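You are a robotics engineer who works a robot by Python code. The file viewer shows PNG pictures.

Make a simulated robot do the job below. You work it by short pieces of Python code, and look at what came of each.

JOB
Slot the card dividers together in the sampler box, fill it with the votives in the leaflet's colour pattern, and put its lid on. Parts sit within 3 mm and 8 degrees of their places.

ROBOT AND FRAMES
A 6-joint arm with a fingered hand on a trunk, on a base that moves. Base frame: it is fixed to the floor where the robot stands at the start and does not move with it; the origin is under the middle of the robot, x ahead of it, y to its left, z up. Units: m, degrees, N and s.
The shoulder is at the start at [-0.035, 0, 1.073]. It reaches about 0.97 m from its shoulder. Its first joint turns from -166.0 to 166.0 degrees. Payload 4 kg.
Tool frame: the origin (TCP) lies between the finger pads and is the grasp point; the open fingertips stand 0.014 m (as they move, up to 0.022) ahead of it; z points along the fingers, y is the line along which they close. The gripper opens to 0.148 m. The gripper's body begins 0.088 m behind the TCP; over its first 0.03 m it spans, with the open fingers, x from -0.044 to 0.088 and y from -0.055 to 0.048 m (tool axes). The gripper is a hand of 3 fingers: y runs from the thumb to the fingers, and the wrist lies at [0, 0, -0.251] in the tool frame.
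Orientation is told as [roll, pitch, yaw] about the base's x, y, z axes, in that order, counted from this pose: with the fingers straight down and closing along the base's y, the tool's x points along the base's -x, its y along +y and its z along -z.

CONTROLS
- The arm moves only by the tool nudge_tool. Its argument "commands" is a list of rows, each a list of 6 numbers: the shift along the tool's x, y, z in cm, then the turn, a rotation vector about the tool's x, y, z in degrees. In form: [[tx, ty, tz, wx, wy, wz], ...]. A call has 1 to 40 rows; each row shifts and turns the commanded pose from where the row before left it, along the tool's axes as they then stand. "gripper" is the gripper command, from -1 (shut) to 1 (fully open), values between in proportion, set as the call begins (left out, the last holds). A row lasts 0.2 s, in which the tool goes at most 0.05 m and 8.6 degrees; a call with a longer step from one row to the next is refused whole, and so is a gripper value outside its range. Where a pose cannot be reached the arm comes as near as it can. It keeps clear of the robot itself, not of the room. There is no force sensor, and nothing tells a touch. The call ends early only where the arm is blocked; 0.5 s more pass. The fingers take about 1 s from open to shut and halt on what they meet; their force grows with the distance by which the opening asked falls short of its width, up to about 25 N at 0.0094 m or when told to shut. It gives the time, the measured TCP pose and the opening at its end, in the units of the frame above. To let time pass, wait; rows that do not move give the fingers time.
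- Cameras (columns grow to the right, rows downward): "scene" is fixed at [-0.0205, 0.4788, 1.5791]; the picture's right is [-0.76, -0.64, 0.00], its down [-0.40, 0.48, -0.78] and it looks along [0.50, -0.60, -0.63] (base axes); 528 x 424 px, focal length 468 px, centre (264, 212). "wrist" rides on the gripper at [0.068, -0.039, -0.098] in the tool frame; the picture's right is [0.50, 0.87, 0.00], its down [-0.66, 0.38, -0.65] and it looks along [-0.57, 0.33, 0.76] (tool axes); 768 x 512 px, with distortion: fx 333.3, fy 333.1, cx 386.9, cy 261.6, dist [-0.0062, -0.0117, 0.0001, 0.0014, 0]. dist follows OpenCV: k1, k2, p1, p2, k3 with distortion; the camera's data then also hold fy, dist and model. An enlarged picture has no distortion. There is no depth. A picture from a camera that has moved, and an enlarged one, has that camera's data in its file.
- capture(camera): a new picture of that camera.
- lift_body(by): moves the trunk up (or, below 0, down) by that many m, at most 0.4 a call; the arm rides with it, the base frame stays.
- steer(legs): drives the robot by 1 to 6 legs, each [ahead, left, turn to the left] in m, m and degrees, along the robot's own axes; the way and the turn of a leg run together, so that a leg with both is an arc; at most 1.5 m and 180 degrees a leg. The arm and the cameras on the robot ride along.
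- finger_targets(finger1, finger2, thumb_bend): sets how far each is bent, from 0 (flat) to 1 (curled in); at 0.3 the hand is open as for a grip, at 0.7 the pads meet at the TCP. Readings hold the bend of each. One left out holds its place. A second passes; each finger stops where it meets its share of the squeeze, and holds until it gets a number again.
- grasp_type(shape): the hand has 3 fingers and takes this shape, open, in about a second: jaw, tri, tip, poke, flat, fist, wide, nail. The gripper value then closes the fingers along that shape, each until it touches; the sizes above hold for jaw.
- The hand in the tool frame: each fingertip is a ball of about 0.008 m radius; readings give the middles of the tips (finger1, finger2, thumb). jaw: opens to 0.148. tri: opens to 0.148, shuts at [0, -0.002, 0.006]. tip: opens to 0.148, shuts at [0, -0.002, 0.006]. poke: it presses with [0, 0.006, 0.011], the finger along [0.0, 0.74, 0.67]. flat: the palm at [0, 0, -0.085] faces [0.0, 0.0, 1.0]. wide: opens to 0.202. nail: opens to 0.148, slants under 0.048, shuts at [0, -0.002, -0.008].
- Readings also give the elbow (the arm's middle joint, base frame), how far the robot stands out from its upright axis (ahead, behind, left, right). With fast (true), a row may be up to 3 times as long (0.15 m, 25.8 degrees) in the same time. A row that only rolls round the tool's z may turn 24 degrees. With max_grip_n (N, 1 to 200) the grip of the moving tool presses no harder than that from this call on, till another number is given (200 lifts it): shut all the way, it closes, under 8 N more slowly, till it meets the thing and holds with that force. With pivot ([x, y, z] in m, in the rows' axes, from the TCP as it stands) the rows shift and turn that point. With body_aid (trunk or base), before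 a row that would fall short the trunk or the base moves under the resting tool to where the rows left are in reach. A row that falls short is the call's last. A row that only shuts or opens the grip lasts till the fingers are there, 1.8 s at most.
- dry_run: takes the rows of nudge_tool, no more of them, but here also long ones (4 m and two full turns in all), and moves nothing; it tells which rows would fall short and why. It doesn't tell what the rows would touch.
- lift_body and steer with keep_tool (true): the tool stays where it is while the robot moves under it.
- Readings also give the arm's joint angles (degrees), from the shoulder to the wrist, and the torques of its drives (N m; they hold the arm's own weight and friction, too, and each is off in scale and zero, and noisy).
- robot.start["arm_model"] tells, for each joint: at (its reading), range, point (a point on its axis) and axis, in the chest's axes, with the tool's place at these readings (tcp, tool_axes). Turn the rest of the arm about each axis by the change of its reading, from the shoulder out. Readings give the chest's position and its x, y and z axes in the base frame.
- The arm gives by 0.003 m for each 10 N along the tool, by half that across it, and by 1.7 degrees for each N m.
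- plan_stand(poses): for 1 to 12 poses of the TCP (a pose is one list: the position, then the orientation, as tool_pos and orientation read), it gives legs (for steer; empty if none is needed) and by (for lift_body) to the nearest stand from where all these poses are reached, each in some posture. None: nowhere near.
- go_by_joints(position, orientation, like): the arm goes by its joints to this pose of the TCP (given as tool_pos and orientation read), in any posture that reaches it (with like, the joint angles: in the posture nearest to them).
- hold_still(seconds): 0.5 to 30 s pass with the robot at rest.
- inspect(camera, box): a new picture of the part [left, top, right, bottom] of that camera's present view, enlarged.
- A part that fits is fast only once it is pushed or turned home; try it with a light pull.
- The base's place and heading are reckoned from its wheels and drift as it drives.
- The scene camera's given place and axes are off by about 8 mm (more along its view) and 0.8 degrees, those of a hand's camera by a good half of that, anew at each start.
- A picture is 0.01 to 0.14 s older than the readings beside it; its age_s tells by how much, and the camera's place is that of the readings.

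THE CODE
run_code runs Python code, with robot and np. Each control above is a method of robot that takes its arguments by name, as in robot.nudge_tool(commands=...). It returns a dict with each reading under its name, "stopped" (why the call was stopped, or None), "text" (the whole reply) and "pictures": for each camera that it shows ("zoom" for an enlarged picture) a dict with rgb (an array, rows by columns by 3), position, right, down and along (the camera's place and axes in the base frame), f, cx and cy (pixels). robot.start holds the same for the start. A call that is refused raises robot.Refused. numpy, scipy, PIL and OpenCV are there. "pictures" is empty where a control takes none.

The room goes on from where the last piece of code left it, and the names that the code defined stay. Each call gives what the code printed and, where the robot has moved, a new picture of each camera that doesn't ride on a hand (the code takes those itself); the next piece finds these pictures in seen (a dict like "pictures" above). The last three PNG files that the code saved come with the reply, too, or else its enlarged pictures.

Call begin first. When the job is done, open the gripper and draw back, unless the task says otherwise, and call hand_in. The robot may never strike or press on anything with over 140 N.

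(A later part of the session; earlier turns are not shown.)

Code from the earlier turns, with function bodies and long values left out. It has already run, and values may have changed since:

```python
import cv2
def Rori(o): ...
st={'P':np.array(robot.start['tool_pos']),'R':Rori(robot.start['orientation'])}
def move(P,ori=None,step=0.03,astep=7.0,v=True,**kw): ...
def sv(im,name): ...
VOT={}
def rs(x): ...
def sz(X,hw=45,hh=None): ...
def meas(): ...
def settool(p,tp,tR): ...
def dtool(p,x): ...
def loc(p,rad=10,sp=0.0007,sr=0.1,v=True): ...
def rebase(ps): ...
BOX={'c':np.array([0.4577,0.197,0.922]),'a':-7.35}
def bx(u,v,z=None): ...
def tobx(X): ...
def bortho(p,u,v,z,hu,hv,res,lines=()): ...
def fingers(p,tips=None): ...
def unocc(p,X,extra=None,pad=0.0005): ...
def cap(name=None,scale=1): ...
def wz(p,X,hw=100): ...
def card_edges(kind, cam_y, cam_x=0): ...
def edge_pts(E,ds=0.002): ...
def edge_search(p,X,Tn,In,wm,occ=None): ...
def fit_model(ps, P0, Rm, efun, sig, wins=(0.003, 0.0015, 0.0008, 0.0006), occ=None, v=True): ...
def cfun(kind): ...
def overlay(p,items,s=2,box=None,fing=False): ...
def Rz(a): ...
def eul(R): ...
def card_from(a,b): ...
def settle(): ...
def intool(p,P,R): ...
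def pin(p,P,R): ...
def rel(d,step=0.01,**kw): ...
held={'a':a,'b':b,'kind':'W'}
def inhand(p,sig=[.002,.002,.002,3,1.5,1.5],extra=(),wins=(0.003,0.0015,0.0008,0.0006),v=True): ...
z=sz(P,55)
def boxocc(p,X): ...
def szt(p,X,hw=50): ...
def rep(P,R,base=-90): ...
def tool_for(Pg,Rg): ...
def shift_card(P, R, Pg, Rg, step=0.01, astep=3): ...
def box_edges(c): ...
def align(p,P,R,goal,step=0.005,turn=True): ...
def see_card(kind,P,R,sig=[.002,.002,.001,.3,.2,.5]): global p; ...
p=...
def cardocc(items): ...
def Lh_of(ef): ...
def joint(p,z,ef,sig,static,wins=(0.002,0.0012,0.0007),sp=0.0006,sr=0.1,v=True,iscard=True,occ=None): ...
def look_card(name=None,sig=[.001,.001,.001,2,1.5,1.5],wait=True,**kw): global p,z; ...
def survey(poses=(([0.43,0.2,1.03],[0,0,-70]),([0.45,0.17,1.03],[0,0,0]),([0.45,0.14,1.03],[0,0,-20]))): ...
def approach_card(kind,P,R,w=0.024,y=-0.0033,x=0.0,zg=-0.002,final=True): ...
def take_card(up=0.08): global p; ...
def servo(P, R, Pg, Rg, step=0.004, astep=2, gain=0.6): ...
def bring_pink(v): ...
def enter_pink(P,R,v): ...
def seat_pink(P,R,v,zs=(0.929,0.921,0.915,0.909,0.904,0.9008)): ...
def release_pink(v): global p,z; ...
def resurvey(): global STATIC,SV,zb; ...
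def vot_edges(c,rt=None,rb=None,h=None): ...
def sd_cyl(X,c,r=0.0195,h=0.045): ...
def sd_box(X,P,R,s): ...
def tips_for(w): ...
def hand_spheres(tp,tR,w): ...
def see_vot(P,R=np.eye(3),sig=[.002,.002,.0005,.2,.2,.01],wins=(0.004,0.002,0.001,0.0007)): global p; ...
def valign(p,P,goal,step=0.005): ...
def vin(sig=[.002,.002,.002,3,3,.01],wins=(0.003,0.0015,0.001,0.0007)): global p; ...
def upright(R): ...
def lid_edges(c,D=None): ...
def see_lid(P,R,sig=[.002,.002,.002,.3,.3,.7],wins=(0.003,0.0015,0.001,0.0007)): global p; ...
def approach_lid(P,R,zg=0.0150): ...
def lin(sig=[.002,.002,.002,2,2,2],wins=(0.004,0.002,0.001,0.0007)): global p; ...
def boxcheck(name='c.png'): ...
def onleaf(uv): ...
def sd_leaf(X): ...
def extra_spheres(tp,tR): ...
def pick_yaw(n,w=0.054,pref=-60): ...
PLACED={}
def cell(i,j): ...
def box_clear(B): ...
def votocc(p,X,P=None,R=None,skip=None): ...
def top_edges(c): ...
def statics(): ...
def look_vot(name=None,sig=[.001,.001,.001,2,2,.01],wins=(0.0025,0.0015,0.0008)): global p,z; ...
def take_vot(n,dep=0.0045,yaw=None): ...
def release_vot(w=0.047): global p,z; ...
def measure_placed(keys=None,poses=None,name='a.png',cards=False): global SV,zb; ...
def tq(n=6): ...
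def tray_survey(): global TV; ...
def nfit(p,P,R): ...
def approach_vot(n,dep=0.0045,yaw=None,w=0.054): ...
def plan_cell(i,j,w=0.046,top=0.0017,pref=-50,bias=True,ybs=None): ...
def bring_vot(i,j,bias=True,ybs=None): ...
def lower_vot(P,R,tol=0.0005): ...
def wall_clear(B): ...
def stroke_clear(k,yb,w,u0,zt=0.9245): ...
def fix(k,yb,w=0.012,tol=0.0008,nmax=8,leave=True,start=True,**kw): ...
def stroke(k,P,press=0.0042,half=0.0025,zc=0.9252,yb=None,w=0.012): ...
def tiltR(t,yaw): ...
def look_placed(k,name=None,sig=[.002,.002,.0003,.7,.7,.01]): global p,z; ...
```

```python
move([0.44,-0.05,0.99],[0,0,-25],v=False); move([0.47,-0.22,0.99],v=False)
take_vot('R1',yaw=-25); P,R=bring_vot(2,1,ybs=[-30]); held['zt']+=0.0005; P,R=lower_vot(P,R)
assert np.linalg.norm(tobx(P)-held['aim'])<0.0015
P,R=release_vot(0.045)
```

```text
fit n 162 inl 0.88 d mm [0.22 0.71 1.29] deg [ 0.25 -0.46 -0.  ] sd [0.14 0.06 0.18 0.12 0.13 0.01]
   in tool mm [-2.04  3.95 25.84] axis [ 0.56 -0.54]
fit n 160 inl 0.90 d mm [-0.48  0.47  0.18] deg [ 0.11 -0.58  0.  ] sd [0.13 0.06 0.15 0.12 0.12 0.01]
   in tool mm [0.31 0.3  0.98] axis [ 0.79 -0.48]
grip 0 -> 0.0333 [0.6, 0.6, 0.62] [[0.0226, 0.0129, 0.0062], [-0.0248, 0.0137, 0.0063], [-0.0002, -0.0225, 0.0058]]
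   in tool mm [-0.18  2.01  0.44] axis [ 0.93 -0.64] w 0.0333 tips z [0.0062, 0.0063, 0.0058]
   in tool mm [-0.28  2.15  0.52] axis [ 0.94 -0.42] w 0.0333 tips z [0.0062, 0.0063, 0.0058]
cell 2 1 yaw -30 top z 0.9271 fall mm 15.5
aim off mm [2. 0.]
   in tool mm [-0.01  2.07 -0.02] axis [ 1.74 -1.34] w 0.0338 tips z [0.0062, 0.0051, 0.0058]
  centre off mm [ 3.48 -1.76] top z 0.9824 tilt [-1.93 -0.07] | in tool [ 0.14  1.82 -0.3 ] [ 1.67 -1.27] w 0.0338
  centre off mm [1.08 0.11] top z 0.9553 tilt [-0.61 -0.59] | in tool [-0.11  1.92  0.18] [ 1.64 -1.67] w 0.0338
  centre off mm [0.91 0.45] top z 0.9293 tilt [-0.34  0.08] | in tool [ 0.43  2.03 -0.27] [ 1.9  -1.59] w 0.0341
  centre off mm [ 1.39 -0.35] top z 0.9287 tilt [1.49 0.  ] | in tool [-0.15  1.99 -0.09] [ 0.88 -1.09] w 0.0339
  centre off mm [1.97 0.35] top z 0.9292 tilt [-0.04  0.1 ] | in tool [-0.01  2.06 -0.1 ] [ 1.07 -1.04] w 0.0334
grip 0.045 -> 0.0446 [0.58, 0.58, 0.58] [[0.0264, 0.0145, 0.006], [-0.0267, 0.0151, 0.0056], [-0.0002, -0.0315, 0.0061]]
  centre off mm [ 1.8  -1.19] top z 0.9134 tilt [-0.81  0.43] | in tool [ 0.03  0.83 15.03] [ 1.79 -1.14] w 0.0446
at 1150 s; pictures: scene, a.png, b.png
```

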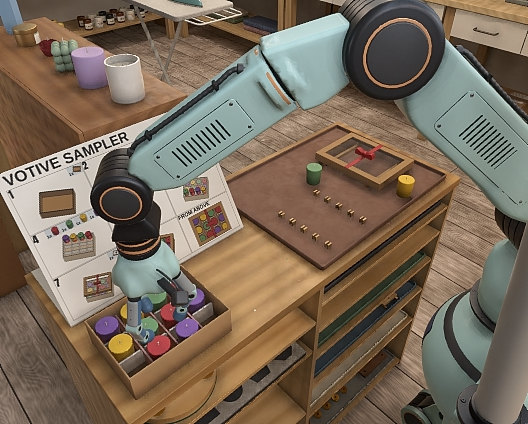

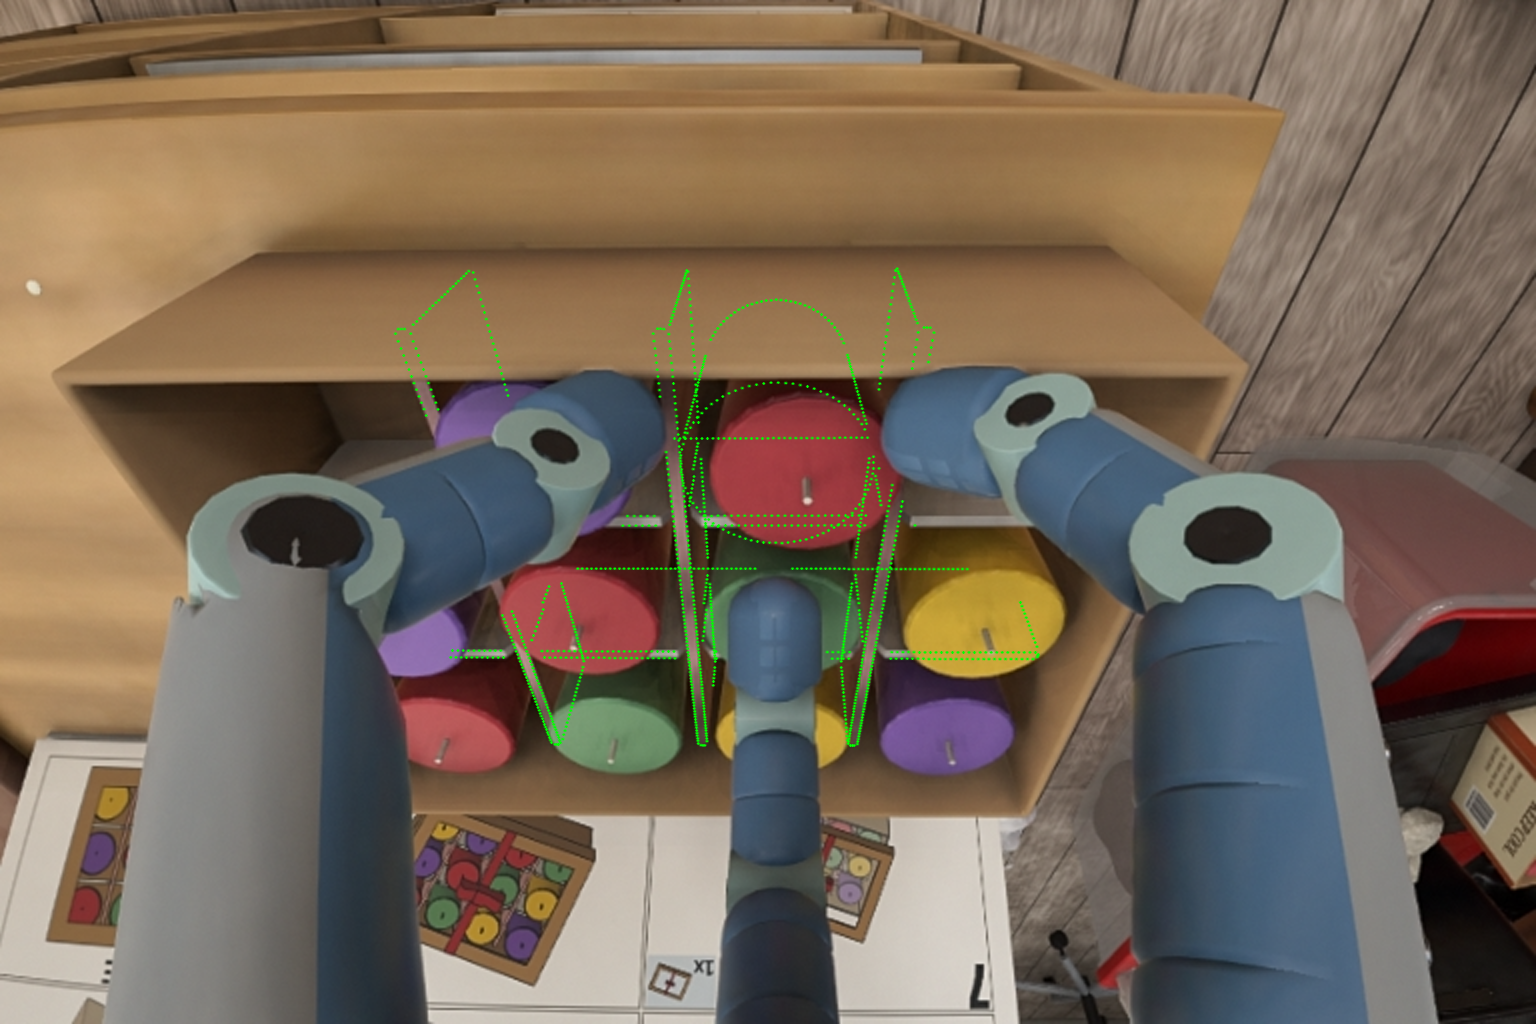

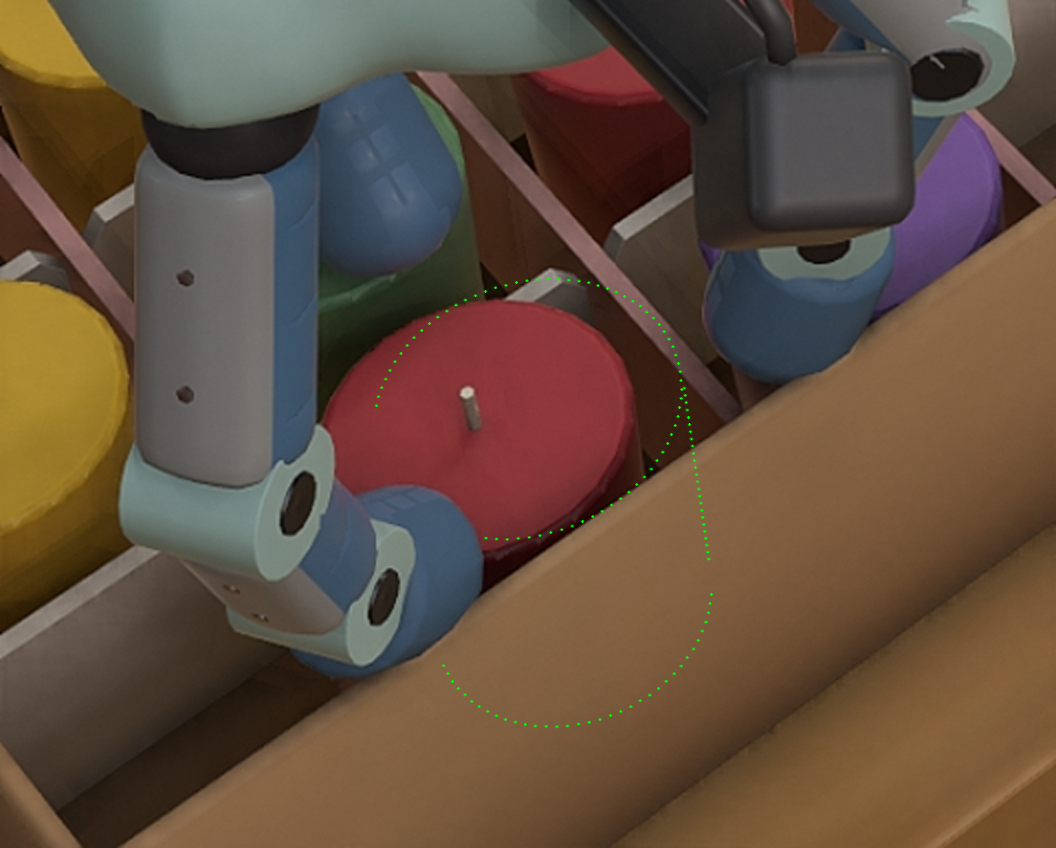

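```python
PLACED[2,1]=bx(-0.05+0.0038,0.025+0.0045,0.9116)
P,R=fix((2,1),-30,w=0.010,nmax=0,leave=False); P,R=look_placed((2,1),name=1)
```

```text
grip 0.01 -> 0.0095 [0.67, 0.67, 0.67] [[0.0105, 0.0062, 0.0058], [-0.0113, 0.0056, 0.0062], [0.0, -0.0125, 0.0057]]
  top off mm [3.8  5.05] z 0.9123 tilt [-1.06  0.29] | tcp off [2.08 1.05] z 0.9414
  top off mm [3.77 5.03] z 0.9123 tilt [-0.97  0.24] | tcp off [2.08 1.04] z 0.9415
at 1153 s; pictures: scene, a.png, b.png
```

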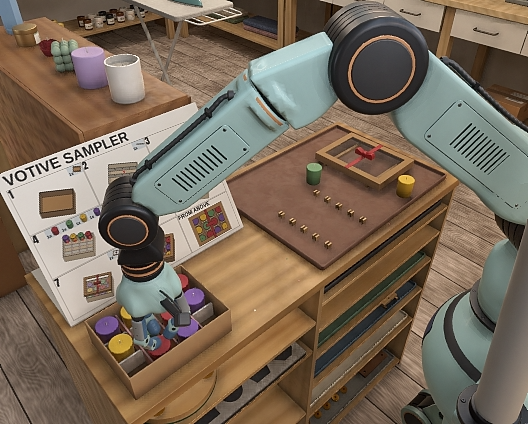

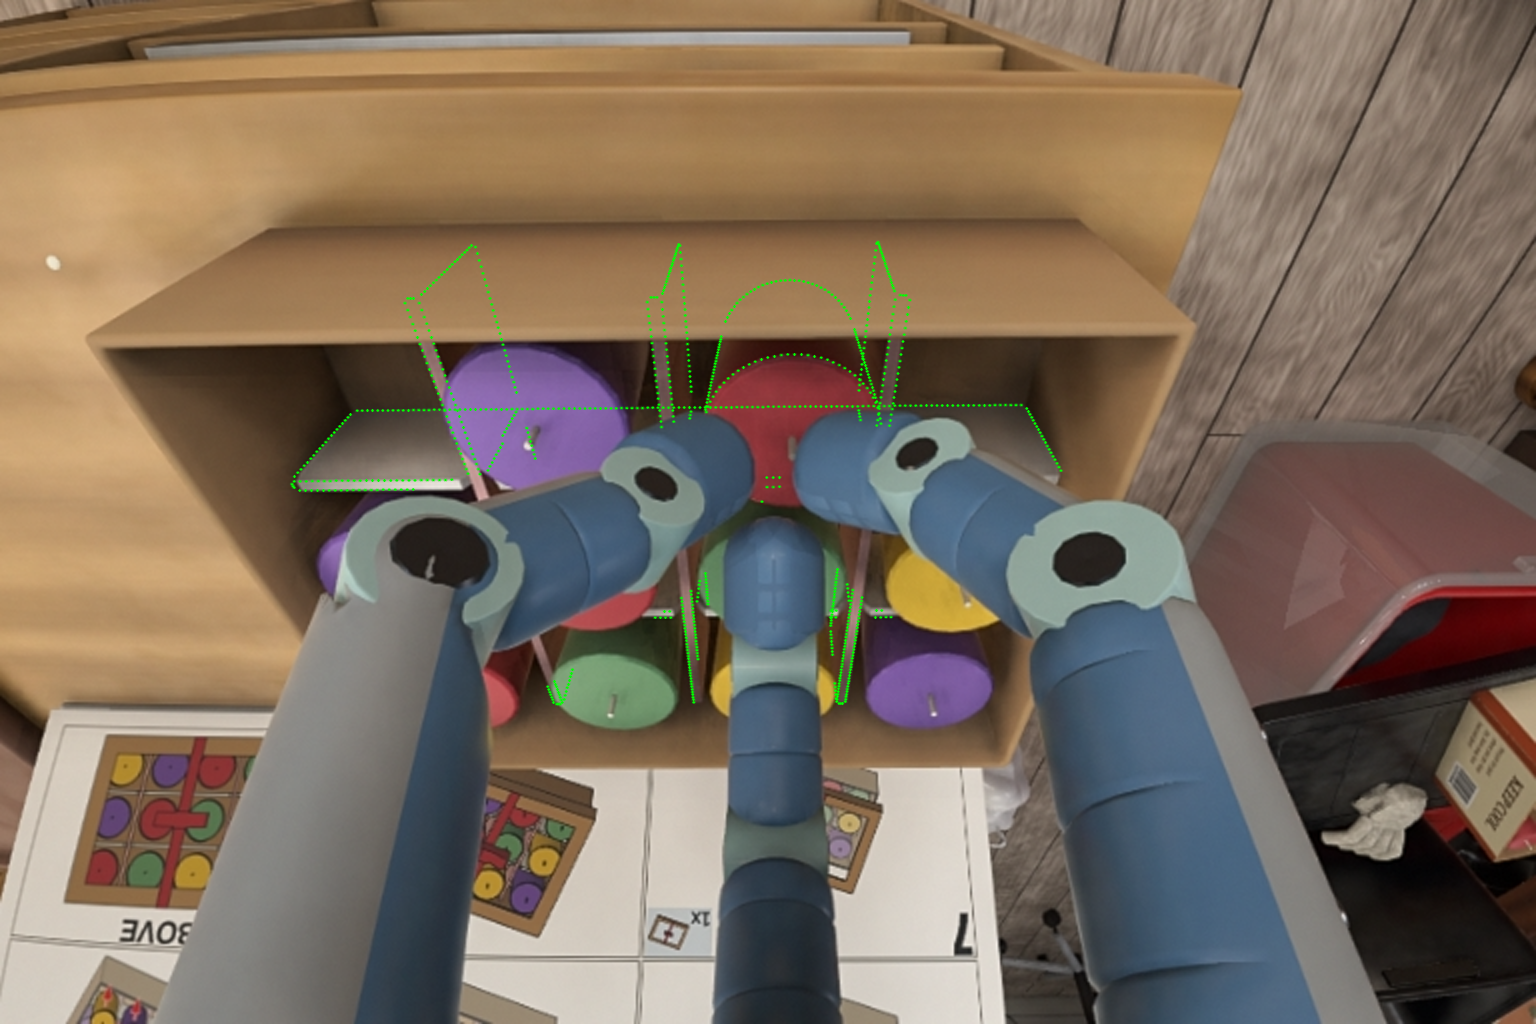

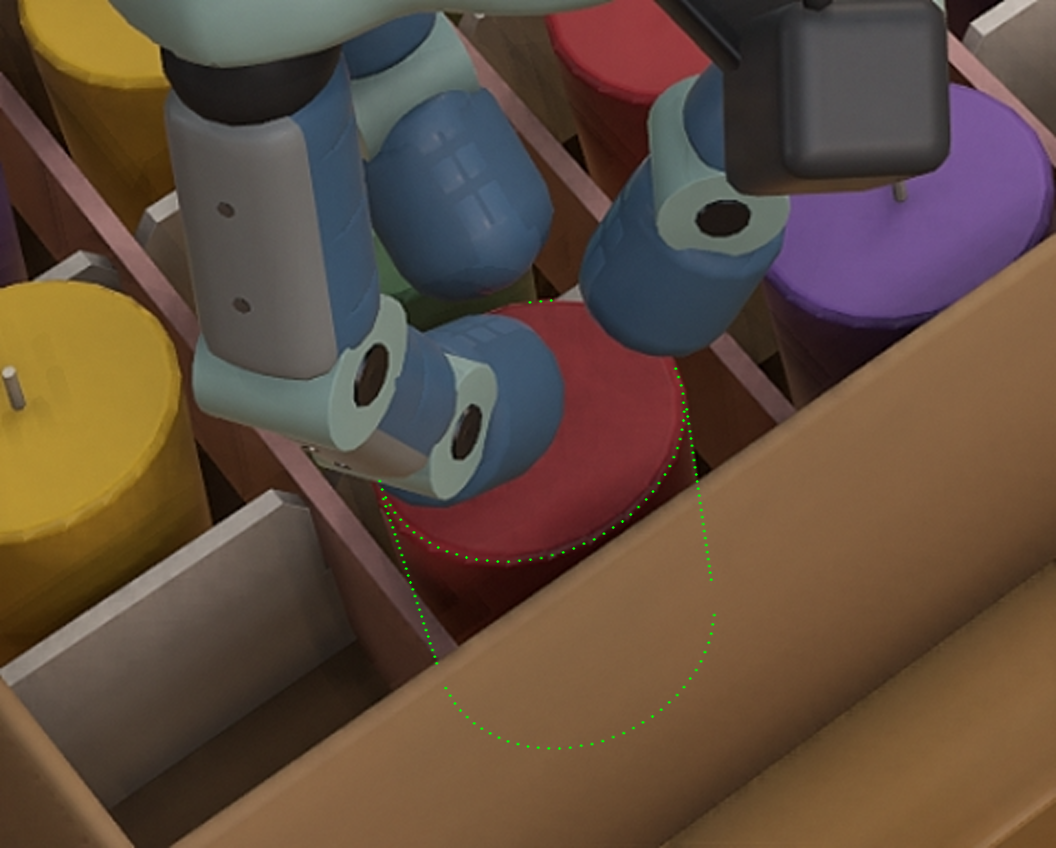

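```python
P,R=fix((2,1),-30,w=0.010,nmax=10,half=0.0032,start=False,leave=False); P,R=look_placed((2,1),name=1); rel([0,0,0.985-st['P'][2]],step=0.02)
```

```text
top off mm [3.8  5.04] z 0.9123 tilt [-0.99  0.26] | tcp off [2.09 1.04] z 0.9414
 start [5.7 7.6] clear 7.0 force N 3.9
  top off mm [3.83 4.44] z 0.9119 tilt [-1.08  0.17] | tcp off [2.06 2.65] z 0.9477
 start [5.9 6.9] clear 6.8 force N 6.4
  top off mm [3.4  3.86] z 0.9119 tilt [-0.89  0.25] | tcp off [2.05 2.66] z 0.9458
 start [5.5 6.3] clear 6.4 force N 5.9
  top off mm [2.66 2.97] z 0.9121 tilt [-0.67  0.3 ] | tcp off [2.27 1.16] z 0.9459
 start [4.8 5.4] clear 5.7 force N 6.0
  top off mm [2.45 2.03] z 0.9119 tilt [-0.65  0.04] | tcp off [0.67 1.11] z 0.9466
 start [4.9 4.1] clear 5.2 force N 6.6
  top off mm [1.53 1.21] z 0.9124 tilt [-0.51 -0.09] | tcp off [0.08 0.58] z 0.9452
 start [4.  3.2] clear 4.3 force N 5.8
  top off mm [1.41 0.78] z 0.9118 tilt [-0.06  0.16] | tcp off [-0.44 -1.57] z 0.9458
 start [4.2 2.3] clear 3.9 force N 5.5
  top off mm [0.63 0.15] z 0.9120 tilt [ 0.41 -0.49] | tcp off [-1.17 -0.47] z 0.9465
  top off mm [0.37 0.39] z 0.9117 tilt [-0.37  0.35] | tcp off [-1.2  -0.45] z 0.9463
at 1225 s; pictures: scene, a.png, b.png
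```

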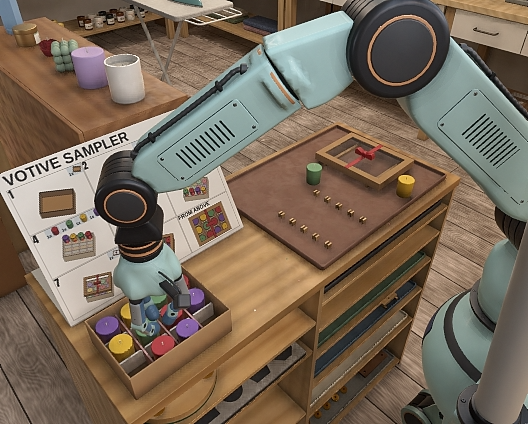

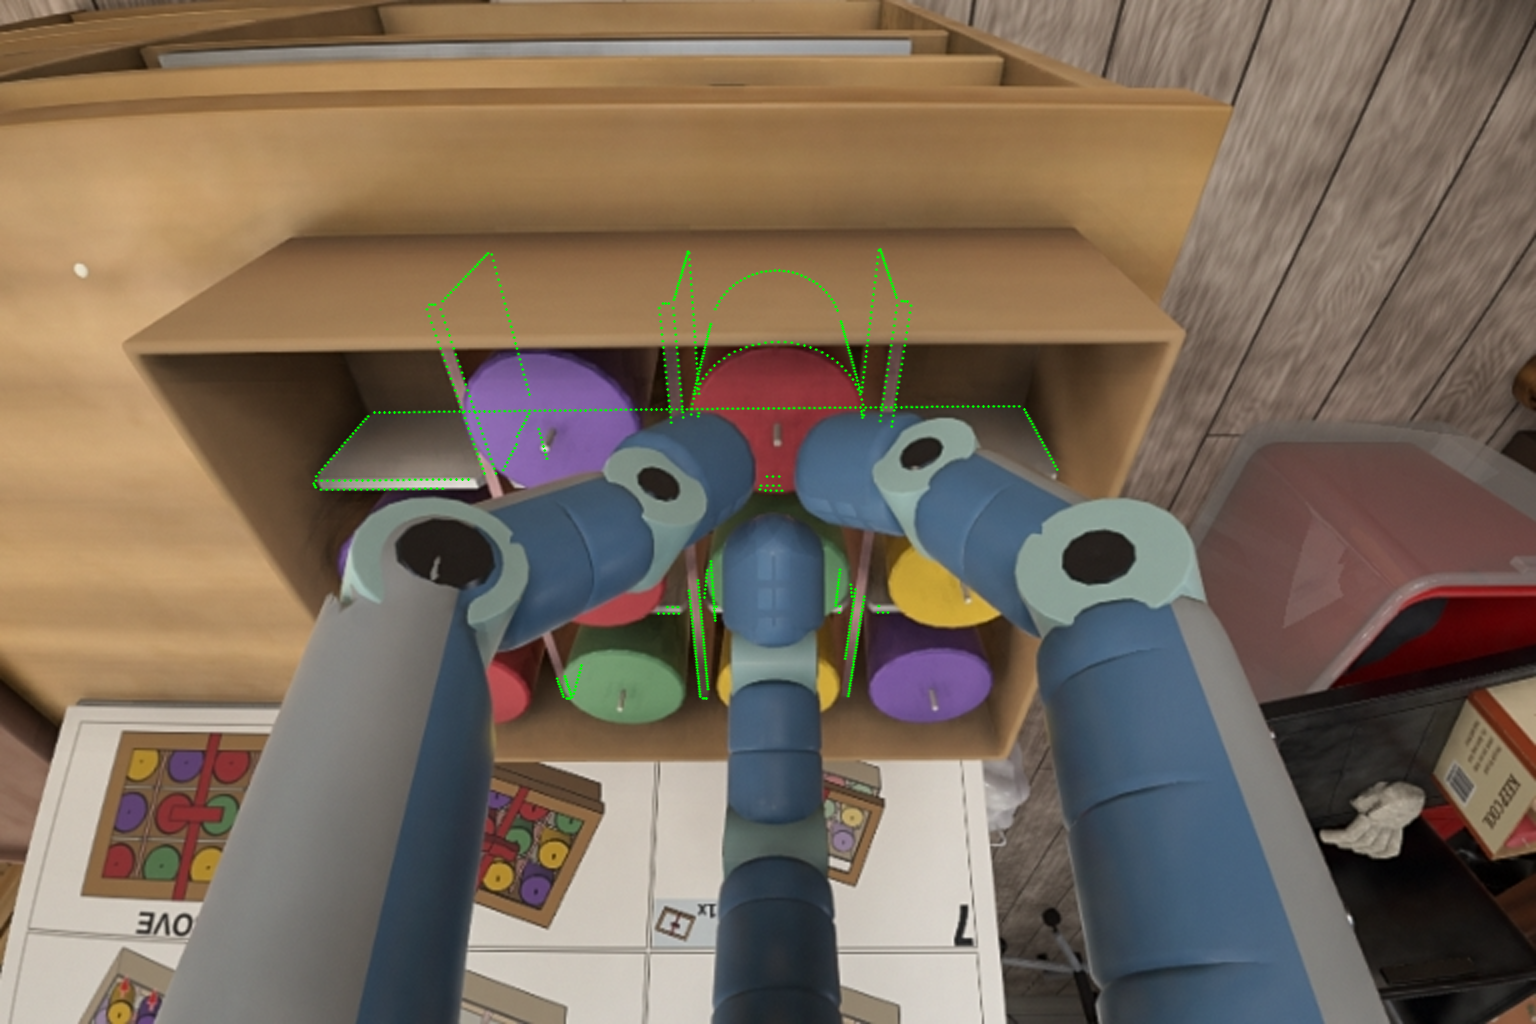

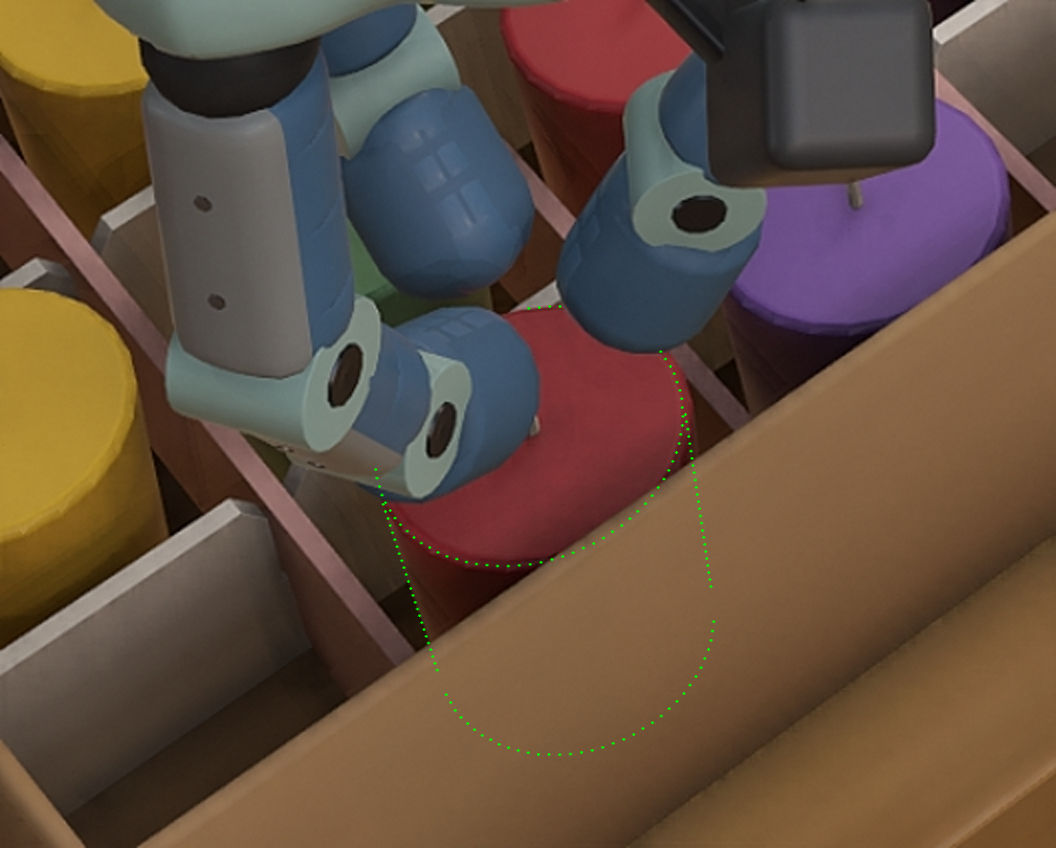

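```python
PS3=(([0.45,0.17,1.02],[0,0,-15]),([0.47,0.2,1.03],[0,0,-50]),([0.45,0.22,1.02],[0,0,-90]))
measure_placed(poses=PS3,cards=True); boxcheck()
```

```text
grip 0.1 -> 0.0987 [0.43, 0.43, 0.44] [[0.0501, 0.0295, 0.0054], [-0.0504, 0.0273, 0.0063], [0.0003, -0.0574, 0.0059]]
loc n 89 inl 71 med 0.36 d [ 0.67 -0.14  0.01] [ 0.04 -0.07  0.04]
loc n 132 inl 115 med 0.30 d [ 0.24 -0.1  -0.23] [ 0.06 -0.03 -0.01]
loc n 90 inl 75 med 0.28 d [ 0.09 -0.09 -0.01] [ 0.02 -0.1   0.05]
  box u,v,z mm 24.44 0.22 900.29  roll 0.04 pitch 0.17 yaw 0.05
  box u,v,z mm -25.52 0.94 900.34  roll 0.13 pitch -0.00 yaw -0.03
  box u,v,z mm -1.50 0.28 900.59  roll 0.19 pitch 0.08 yaw -1.21
  box u,v,z mm -1.61 50.77 900.62  roll -1.36 pitch 0.14 yaw -1.49
  box u,v,z mm -1.00 -49.36 900.64  roll 1.85 pitch 0.19 yaw -0.32
(0, 2) off mm [-0.61  0.23] |0.65| z 0.9123
(0, 1) off mm [-0.73  0.39] |0.83| z 0.9129
(0, 3) off mm [-0.46 -0.51] |0.68| z 0.9123
(0, 0) off mm [-0.49 -0.87] |1.00| z 0.9126
(1, 1) off mm [0.  0.5] |0.50| z 0.9124
(1, 2) off mm [-1.54 -0.28] |1.56| z 0.9125
(1, 0) off mm [0.05 0.37] |0.37| z 0.9129
(1, 3) off mm [-0.05 -0.09] |0.10| z 0.9123
(2, 2) off mm [ 0.71 -0.26] |0.76| z 0.9123
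(2, 1) off mm [-0.04  0.31] |0.31| z 0.9123
at 1234 s; pictures: scene, a.png, c.png
```

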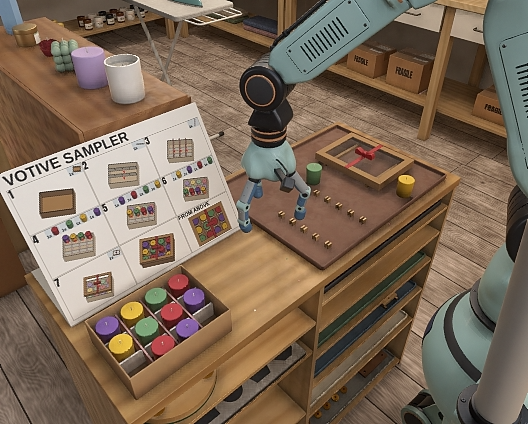

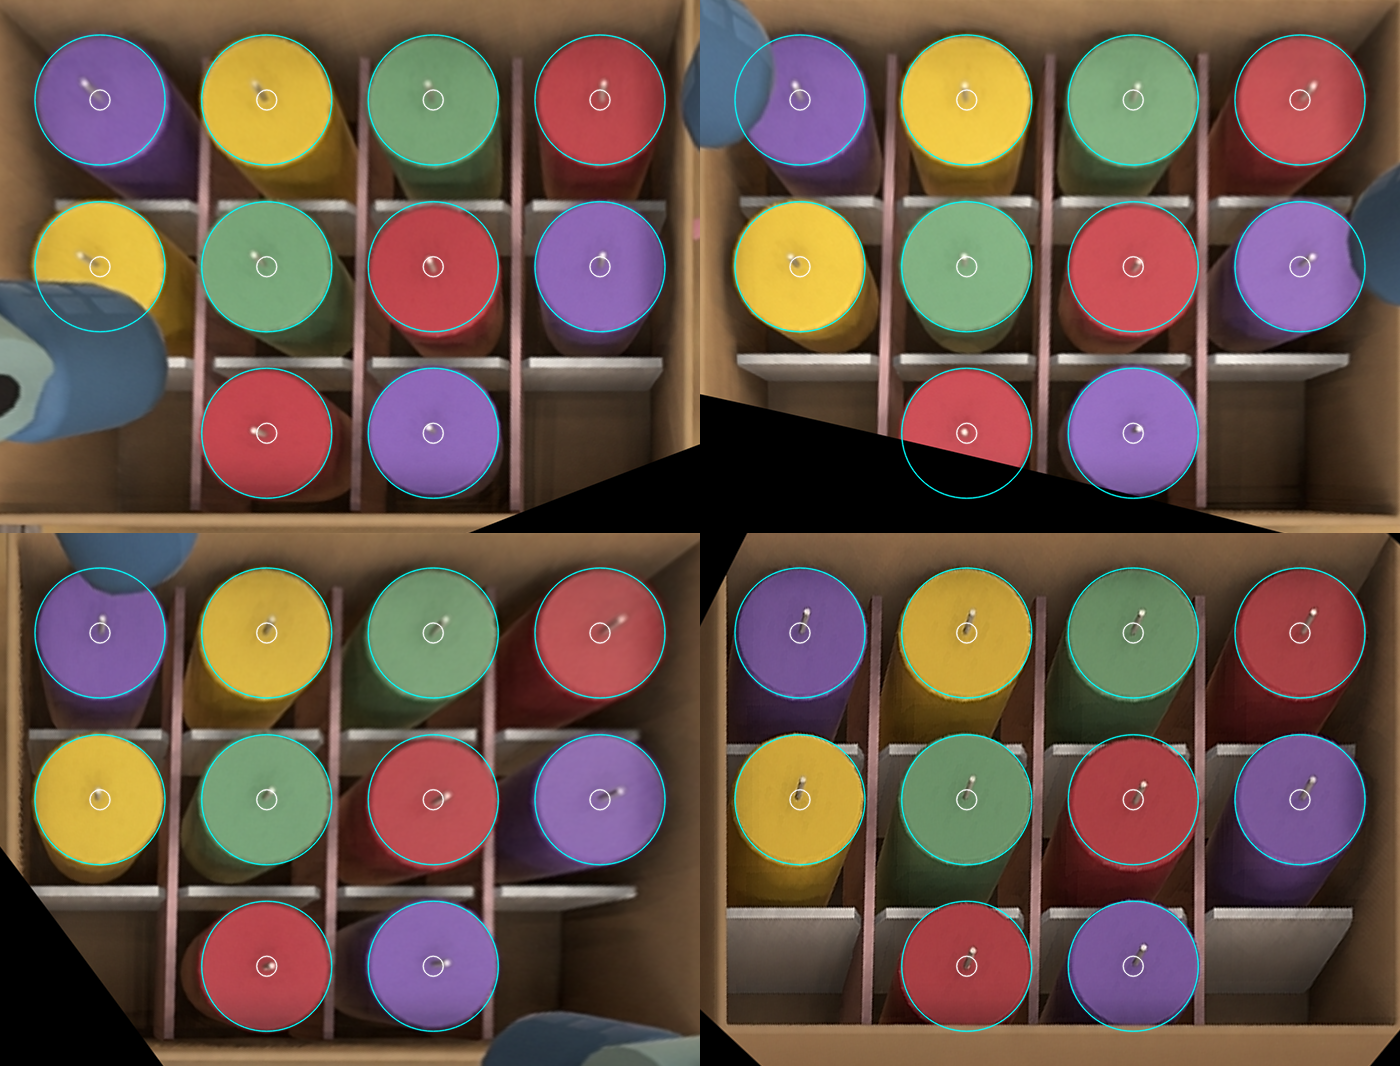

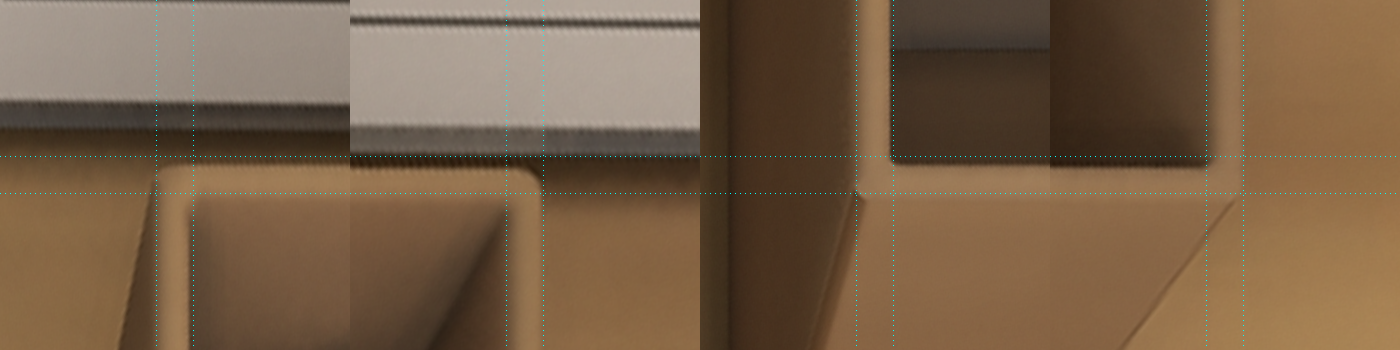

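```python
BOX['c']=bx(-0.0007,0.00015)
for k in PLACED: print(k,((tobx(PLACED[k])-cell(*k))*1000).round(2))
def coarse(k,col=None):
    # coarse place of a votive's top from the scene picture: best ring of edge strength
    zq=sz(bx(*cell(*k),0.912),40); res=0.0002; im=bortho(zq,*cell(*k),0.9122,0.03,0.03,res).astype(np.float32)
    g=sum(np.hypot(cv2.Sobel(cv2.GaussianBlur(im[...,c],(0,0),1.2),cv2.CV_32F,1,0),cv2.Sobel(cv2.GaussianBlur(im[...,c],(0,0),1.2),cv2.CV_32F,0,1)) for c in range(3)); g=np.minimum(g,np.percentile(g,93))
    th=np.linspace(0,2*np.pi,120,endpoint=False); best=[]
    for du in np.arange(-0.007,0.00701,0.0002):
        for dv in np.arange(-0.007,0.00701,0.0002):
            r=np.clip(((0.03-du-0.0194*np.cos(th))/res).astype(int),0,g.shape[0]-1); c=np.clip(((0.03-dv-0.0194*np.sin(th))/res).astype(int),0,g.shape[1]-1); best.append((g[r,c].mean(),du,dv))
    _,du,dv=max(best); im=im.astype(np.uint8); cv2.circle(im,(int((0.03-dv)/res),int((0.03-du)/res)),int(0.0195/res),(0,255,255),1); sv(im,'c.png'); print('coarse',round(du*1000,1),round(dv*1000,1)); return bx(*(np.array(cell(*k))+[du,dv]),0.9116)
coarse((2,2))
take_vot('G3'); P,R=bring_vot(2,0,bias=False); held['zt']+=0.0005; P,R=lower_vot(P,R)
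assert np.linalg.norm(tobx(P)-held['aim'])<0.0015
P,R=release_vot(0.046)
move([0.42,0.05,1.0],v=False); PLACED[2,0]=coarse((2,0))
print([(int(yb),round(float(stroke_clear((2,0),yb,0.006,np.zeros(2)))*1000,1)) for yb in range(-115,26,10)])
```

```text
(0, 2) [0.09 0.08]
(0, 1) [-0.03  0.24]
(0, 3) [ 0.24 -0.66]
(0, 0) [ 0.21 -1.02]
(1, 1) [0.7  0.35]
(1, 2) [-0.84 -0.43]
(1, 0) [0.75 0.22]
(1, 3) [ 0.65 -0.24]
(2, 2) [ 1.41 -0.41]
(2, 1) [0.66 0.16]
coarse 1.0 -1.0
G3 yaw -60.0 clear mm 48.2
fit n 161 inl 0.83 d mm [ 0.93 -0.17  0.69] deg [ 0.2  -0.31  0.  ] sd [0.11 0.08 0.18 0.12 0.12 0.01]
   in tool mm [-0.09  3.49 24.28] axis [ 0.06 -0.5 ]
fit n 162 inl 0.77 d mm [0.18 0.41 0.09] deg [ 0.04 -0.31 -0.  ] sd [0.12 0.09 0.16 0.13 0.13 0.01]
   in tool mm [0.55 0.85 1.4 ] axis [ 0.11 -0.44]
fit n 161 inl 0.81 d mm [-0.18  0.08  0.01] deg [ 0.06 -0.37  0.  ] sd [0.12 0.09 0.15 0.13 0.13 0.01]
   in tool mm [ 0.34 -0.17  1.4 ] axis [ 0.13 -0.48]
grip 0 -> 0.035 [0.6, 0.6, 0.61] [[0.0227, 0.0132, 0.0065], [-0.0219, 0.0131, 0.0067], [0.0004, -0.024, 0.0069]]
   in tool mm [1.14 0.49 0.63] axis [ 0.81 -1.  ] w 0.035 tips z [0.0065, 0.0067, 0.0069]
   in tool mm [0.94 0.6  0.82] axis [ 0.8  -1.01] w 0.035 tips z [0.0065, 0.0067, 0.0069]
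cell 2 0 yaw -75.0 top z 0.9341 fall mm 22.5
aim off mm [0. 0.]
   in tool mm [1.61 0.67 0.1 ] axis [ 1.43 -1.11] w 0.035 tips z [0.0061, 0.0067, 0.0069]
  centre off mm [-0.56 -1.64] top z 0.9819 tilt [-0.92  1.37] | in tool [1.59 0.74 0.13] [ 1.48 -0.99] w 0.035
  centre off mm [ 0.21 -0.05] top z 0.9543 tilt [-0.47 -0.2 ] | in tool [1.66 0.76 0.04] [ 1.43 -0.99] w 0.0348
  centre off mm [0.04 0.24] top z 0.9359 tilt [-0.   -0.22] | in tool [1.63 0.83 0.08] [ 1.31 -1.1 ] w 0.035
grip 0.046 -> 0.0465 [0.58, 0.57, 0.57] [[0.027, 0.016, 0.0058], [-0.0267, 0.0156, 0.0066], [0.0001, -0.0307, 0.0061]]
  centre off mm [2.91 4.17] top z 0.9161 tilt [ 0.98 -0.89] | in tool [ 3.67  5.25 20.03] [ 0.38 -0.33] w 0.0465
coarse 5.2 3.0
[(-115, -0.2), (-105, -1.0), (-95, -1.4), (-85, -1.4), (-75, -1.0), (-65, -1.4), (-55, -1.4), (-45, -1.0), (-35, -0.2), (-25, 1.1), (-15, 2.8), (-5, 1.1), (5, -0.2), (15, -1.0), (25, -1.4)]
at 1264 s; pictures: scene, a.png, b.png, c.png
```

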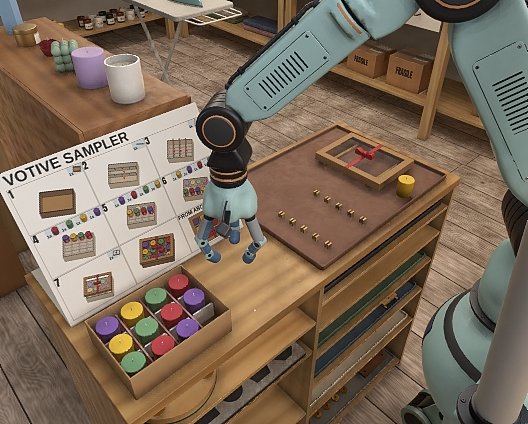

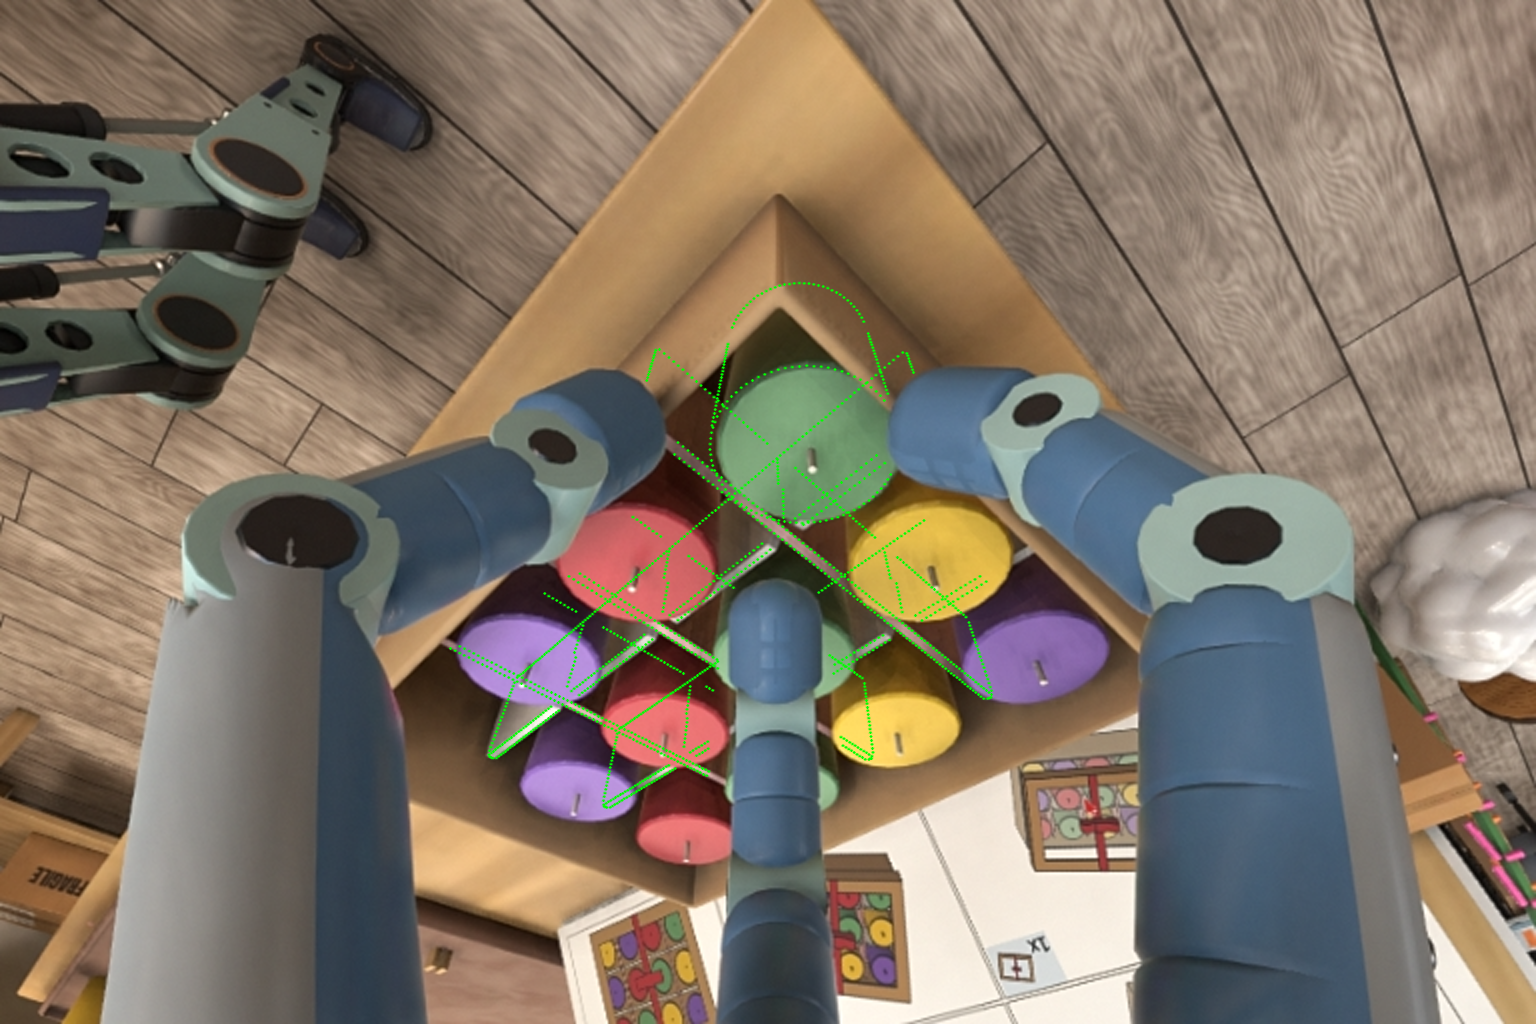

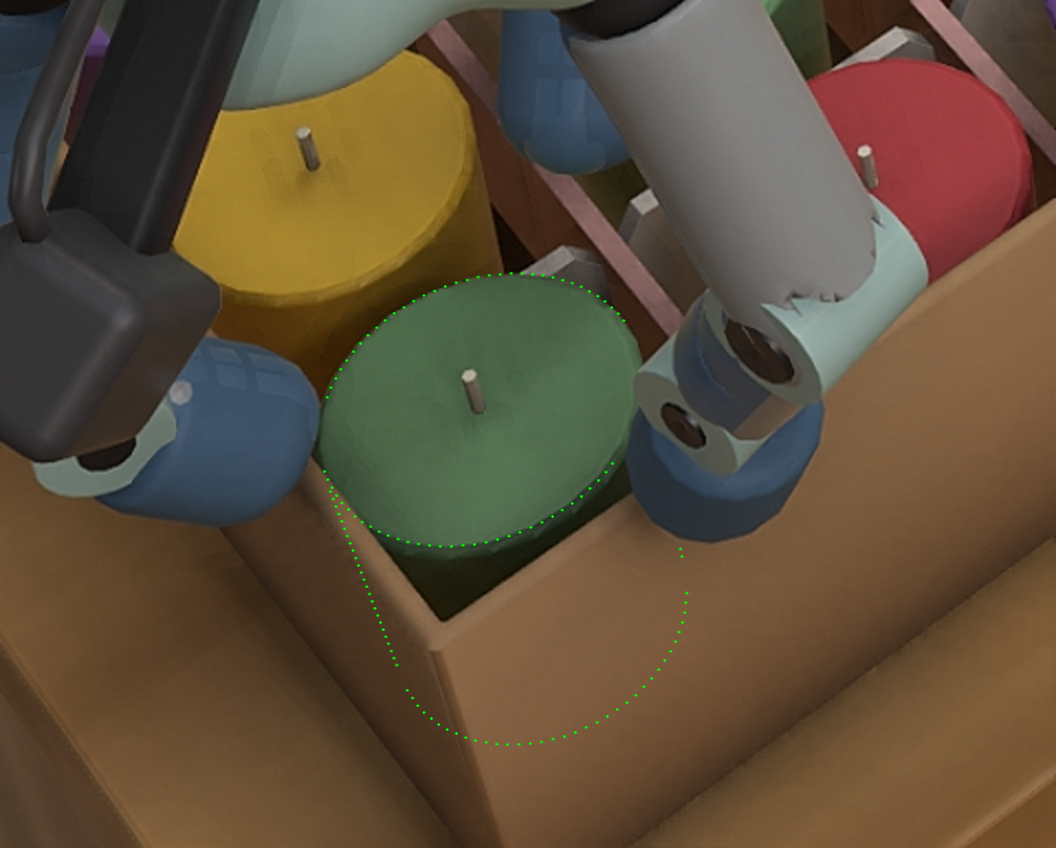

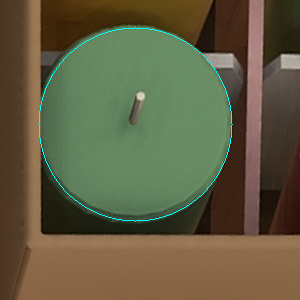

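```python
def best_yaw(k,off,w,half=0.003,ybs=np.arange(-115,26,5)):
    d=-off/np.linalg.norm(off); out=[]
    for yb in ybs:
        ss=[abs(s) for s in np.arange(-0.006,0.0061,0.0005) if min(stroke_clear(k,yb,w,off-d*half+d*s),stroke_clear(k,yb,w,off+d*half+d*s))>0.0012]
        if ss: out.append((round(min(ss)*1000,1),int(yb)))
    return sorted(out)
for off in ([4.5,3.5],[3,2.3],[1.5,1.2]): print(off,best_yaw((2,0),np.array(off)/1000,0.006)[:6])
PLACED[2,0]=bx(*(np.array(cell(2,0))+[0.0047,0.0033]),0.9116)
P,R=fix((2,0),-10,w=0.006,nmax=0,leave=False); P,R=look_placed((2,0),name=1)
```

```text
[4.5, 3.5] [(np.float64(0.5), 0), (np.float64(2.5), -5)]
[3, 2.3] [(np.float64(0.5), -5), (np.float64(0.5), 0)]
[1.5, 1.2] [(np.float64(2.5), 0)]
grip 0.006 -> 0.0059 [0.69, 0.69, 0.69] [[0.0093, 0.0051, 0.0048], [-0.0091, 0.0052, 0.0059], [0.0006, -0.0107, 0.0056]]
  top off mm [4.71 3.3 ] z 0.9128 tilt [-0.28 -0.24] | tcp off [3.7  1.06] z 0.9414
  top off mm [4.75 3.28] z 0.9128 tilt [-0.44 -0.23] | tcp off [3.81 1.07] z 0.9415
at 1269 s; pictures: scene, a.png, b.png
```

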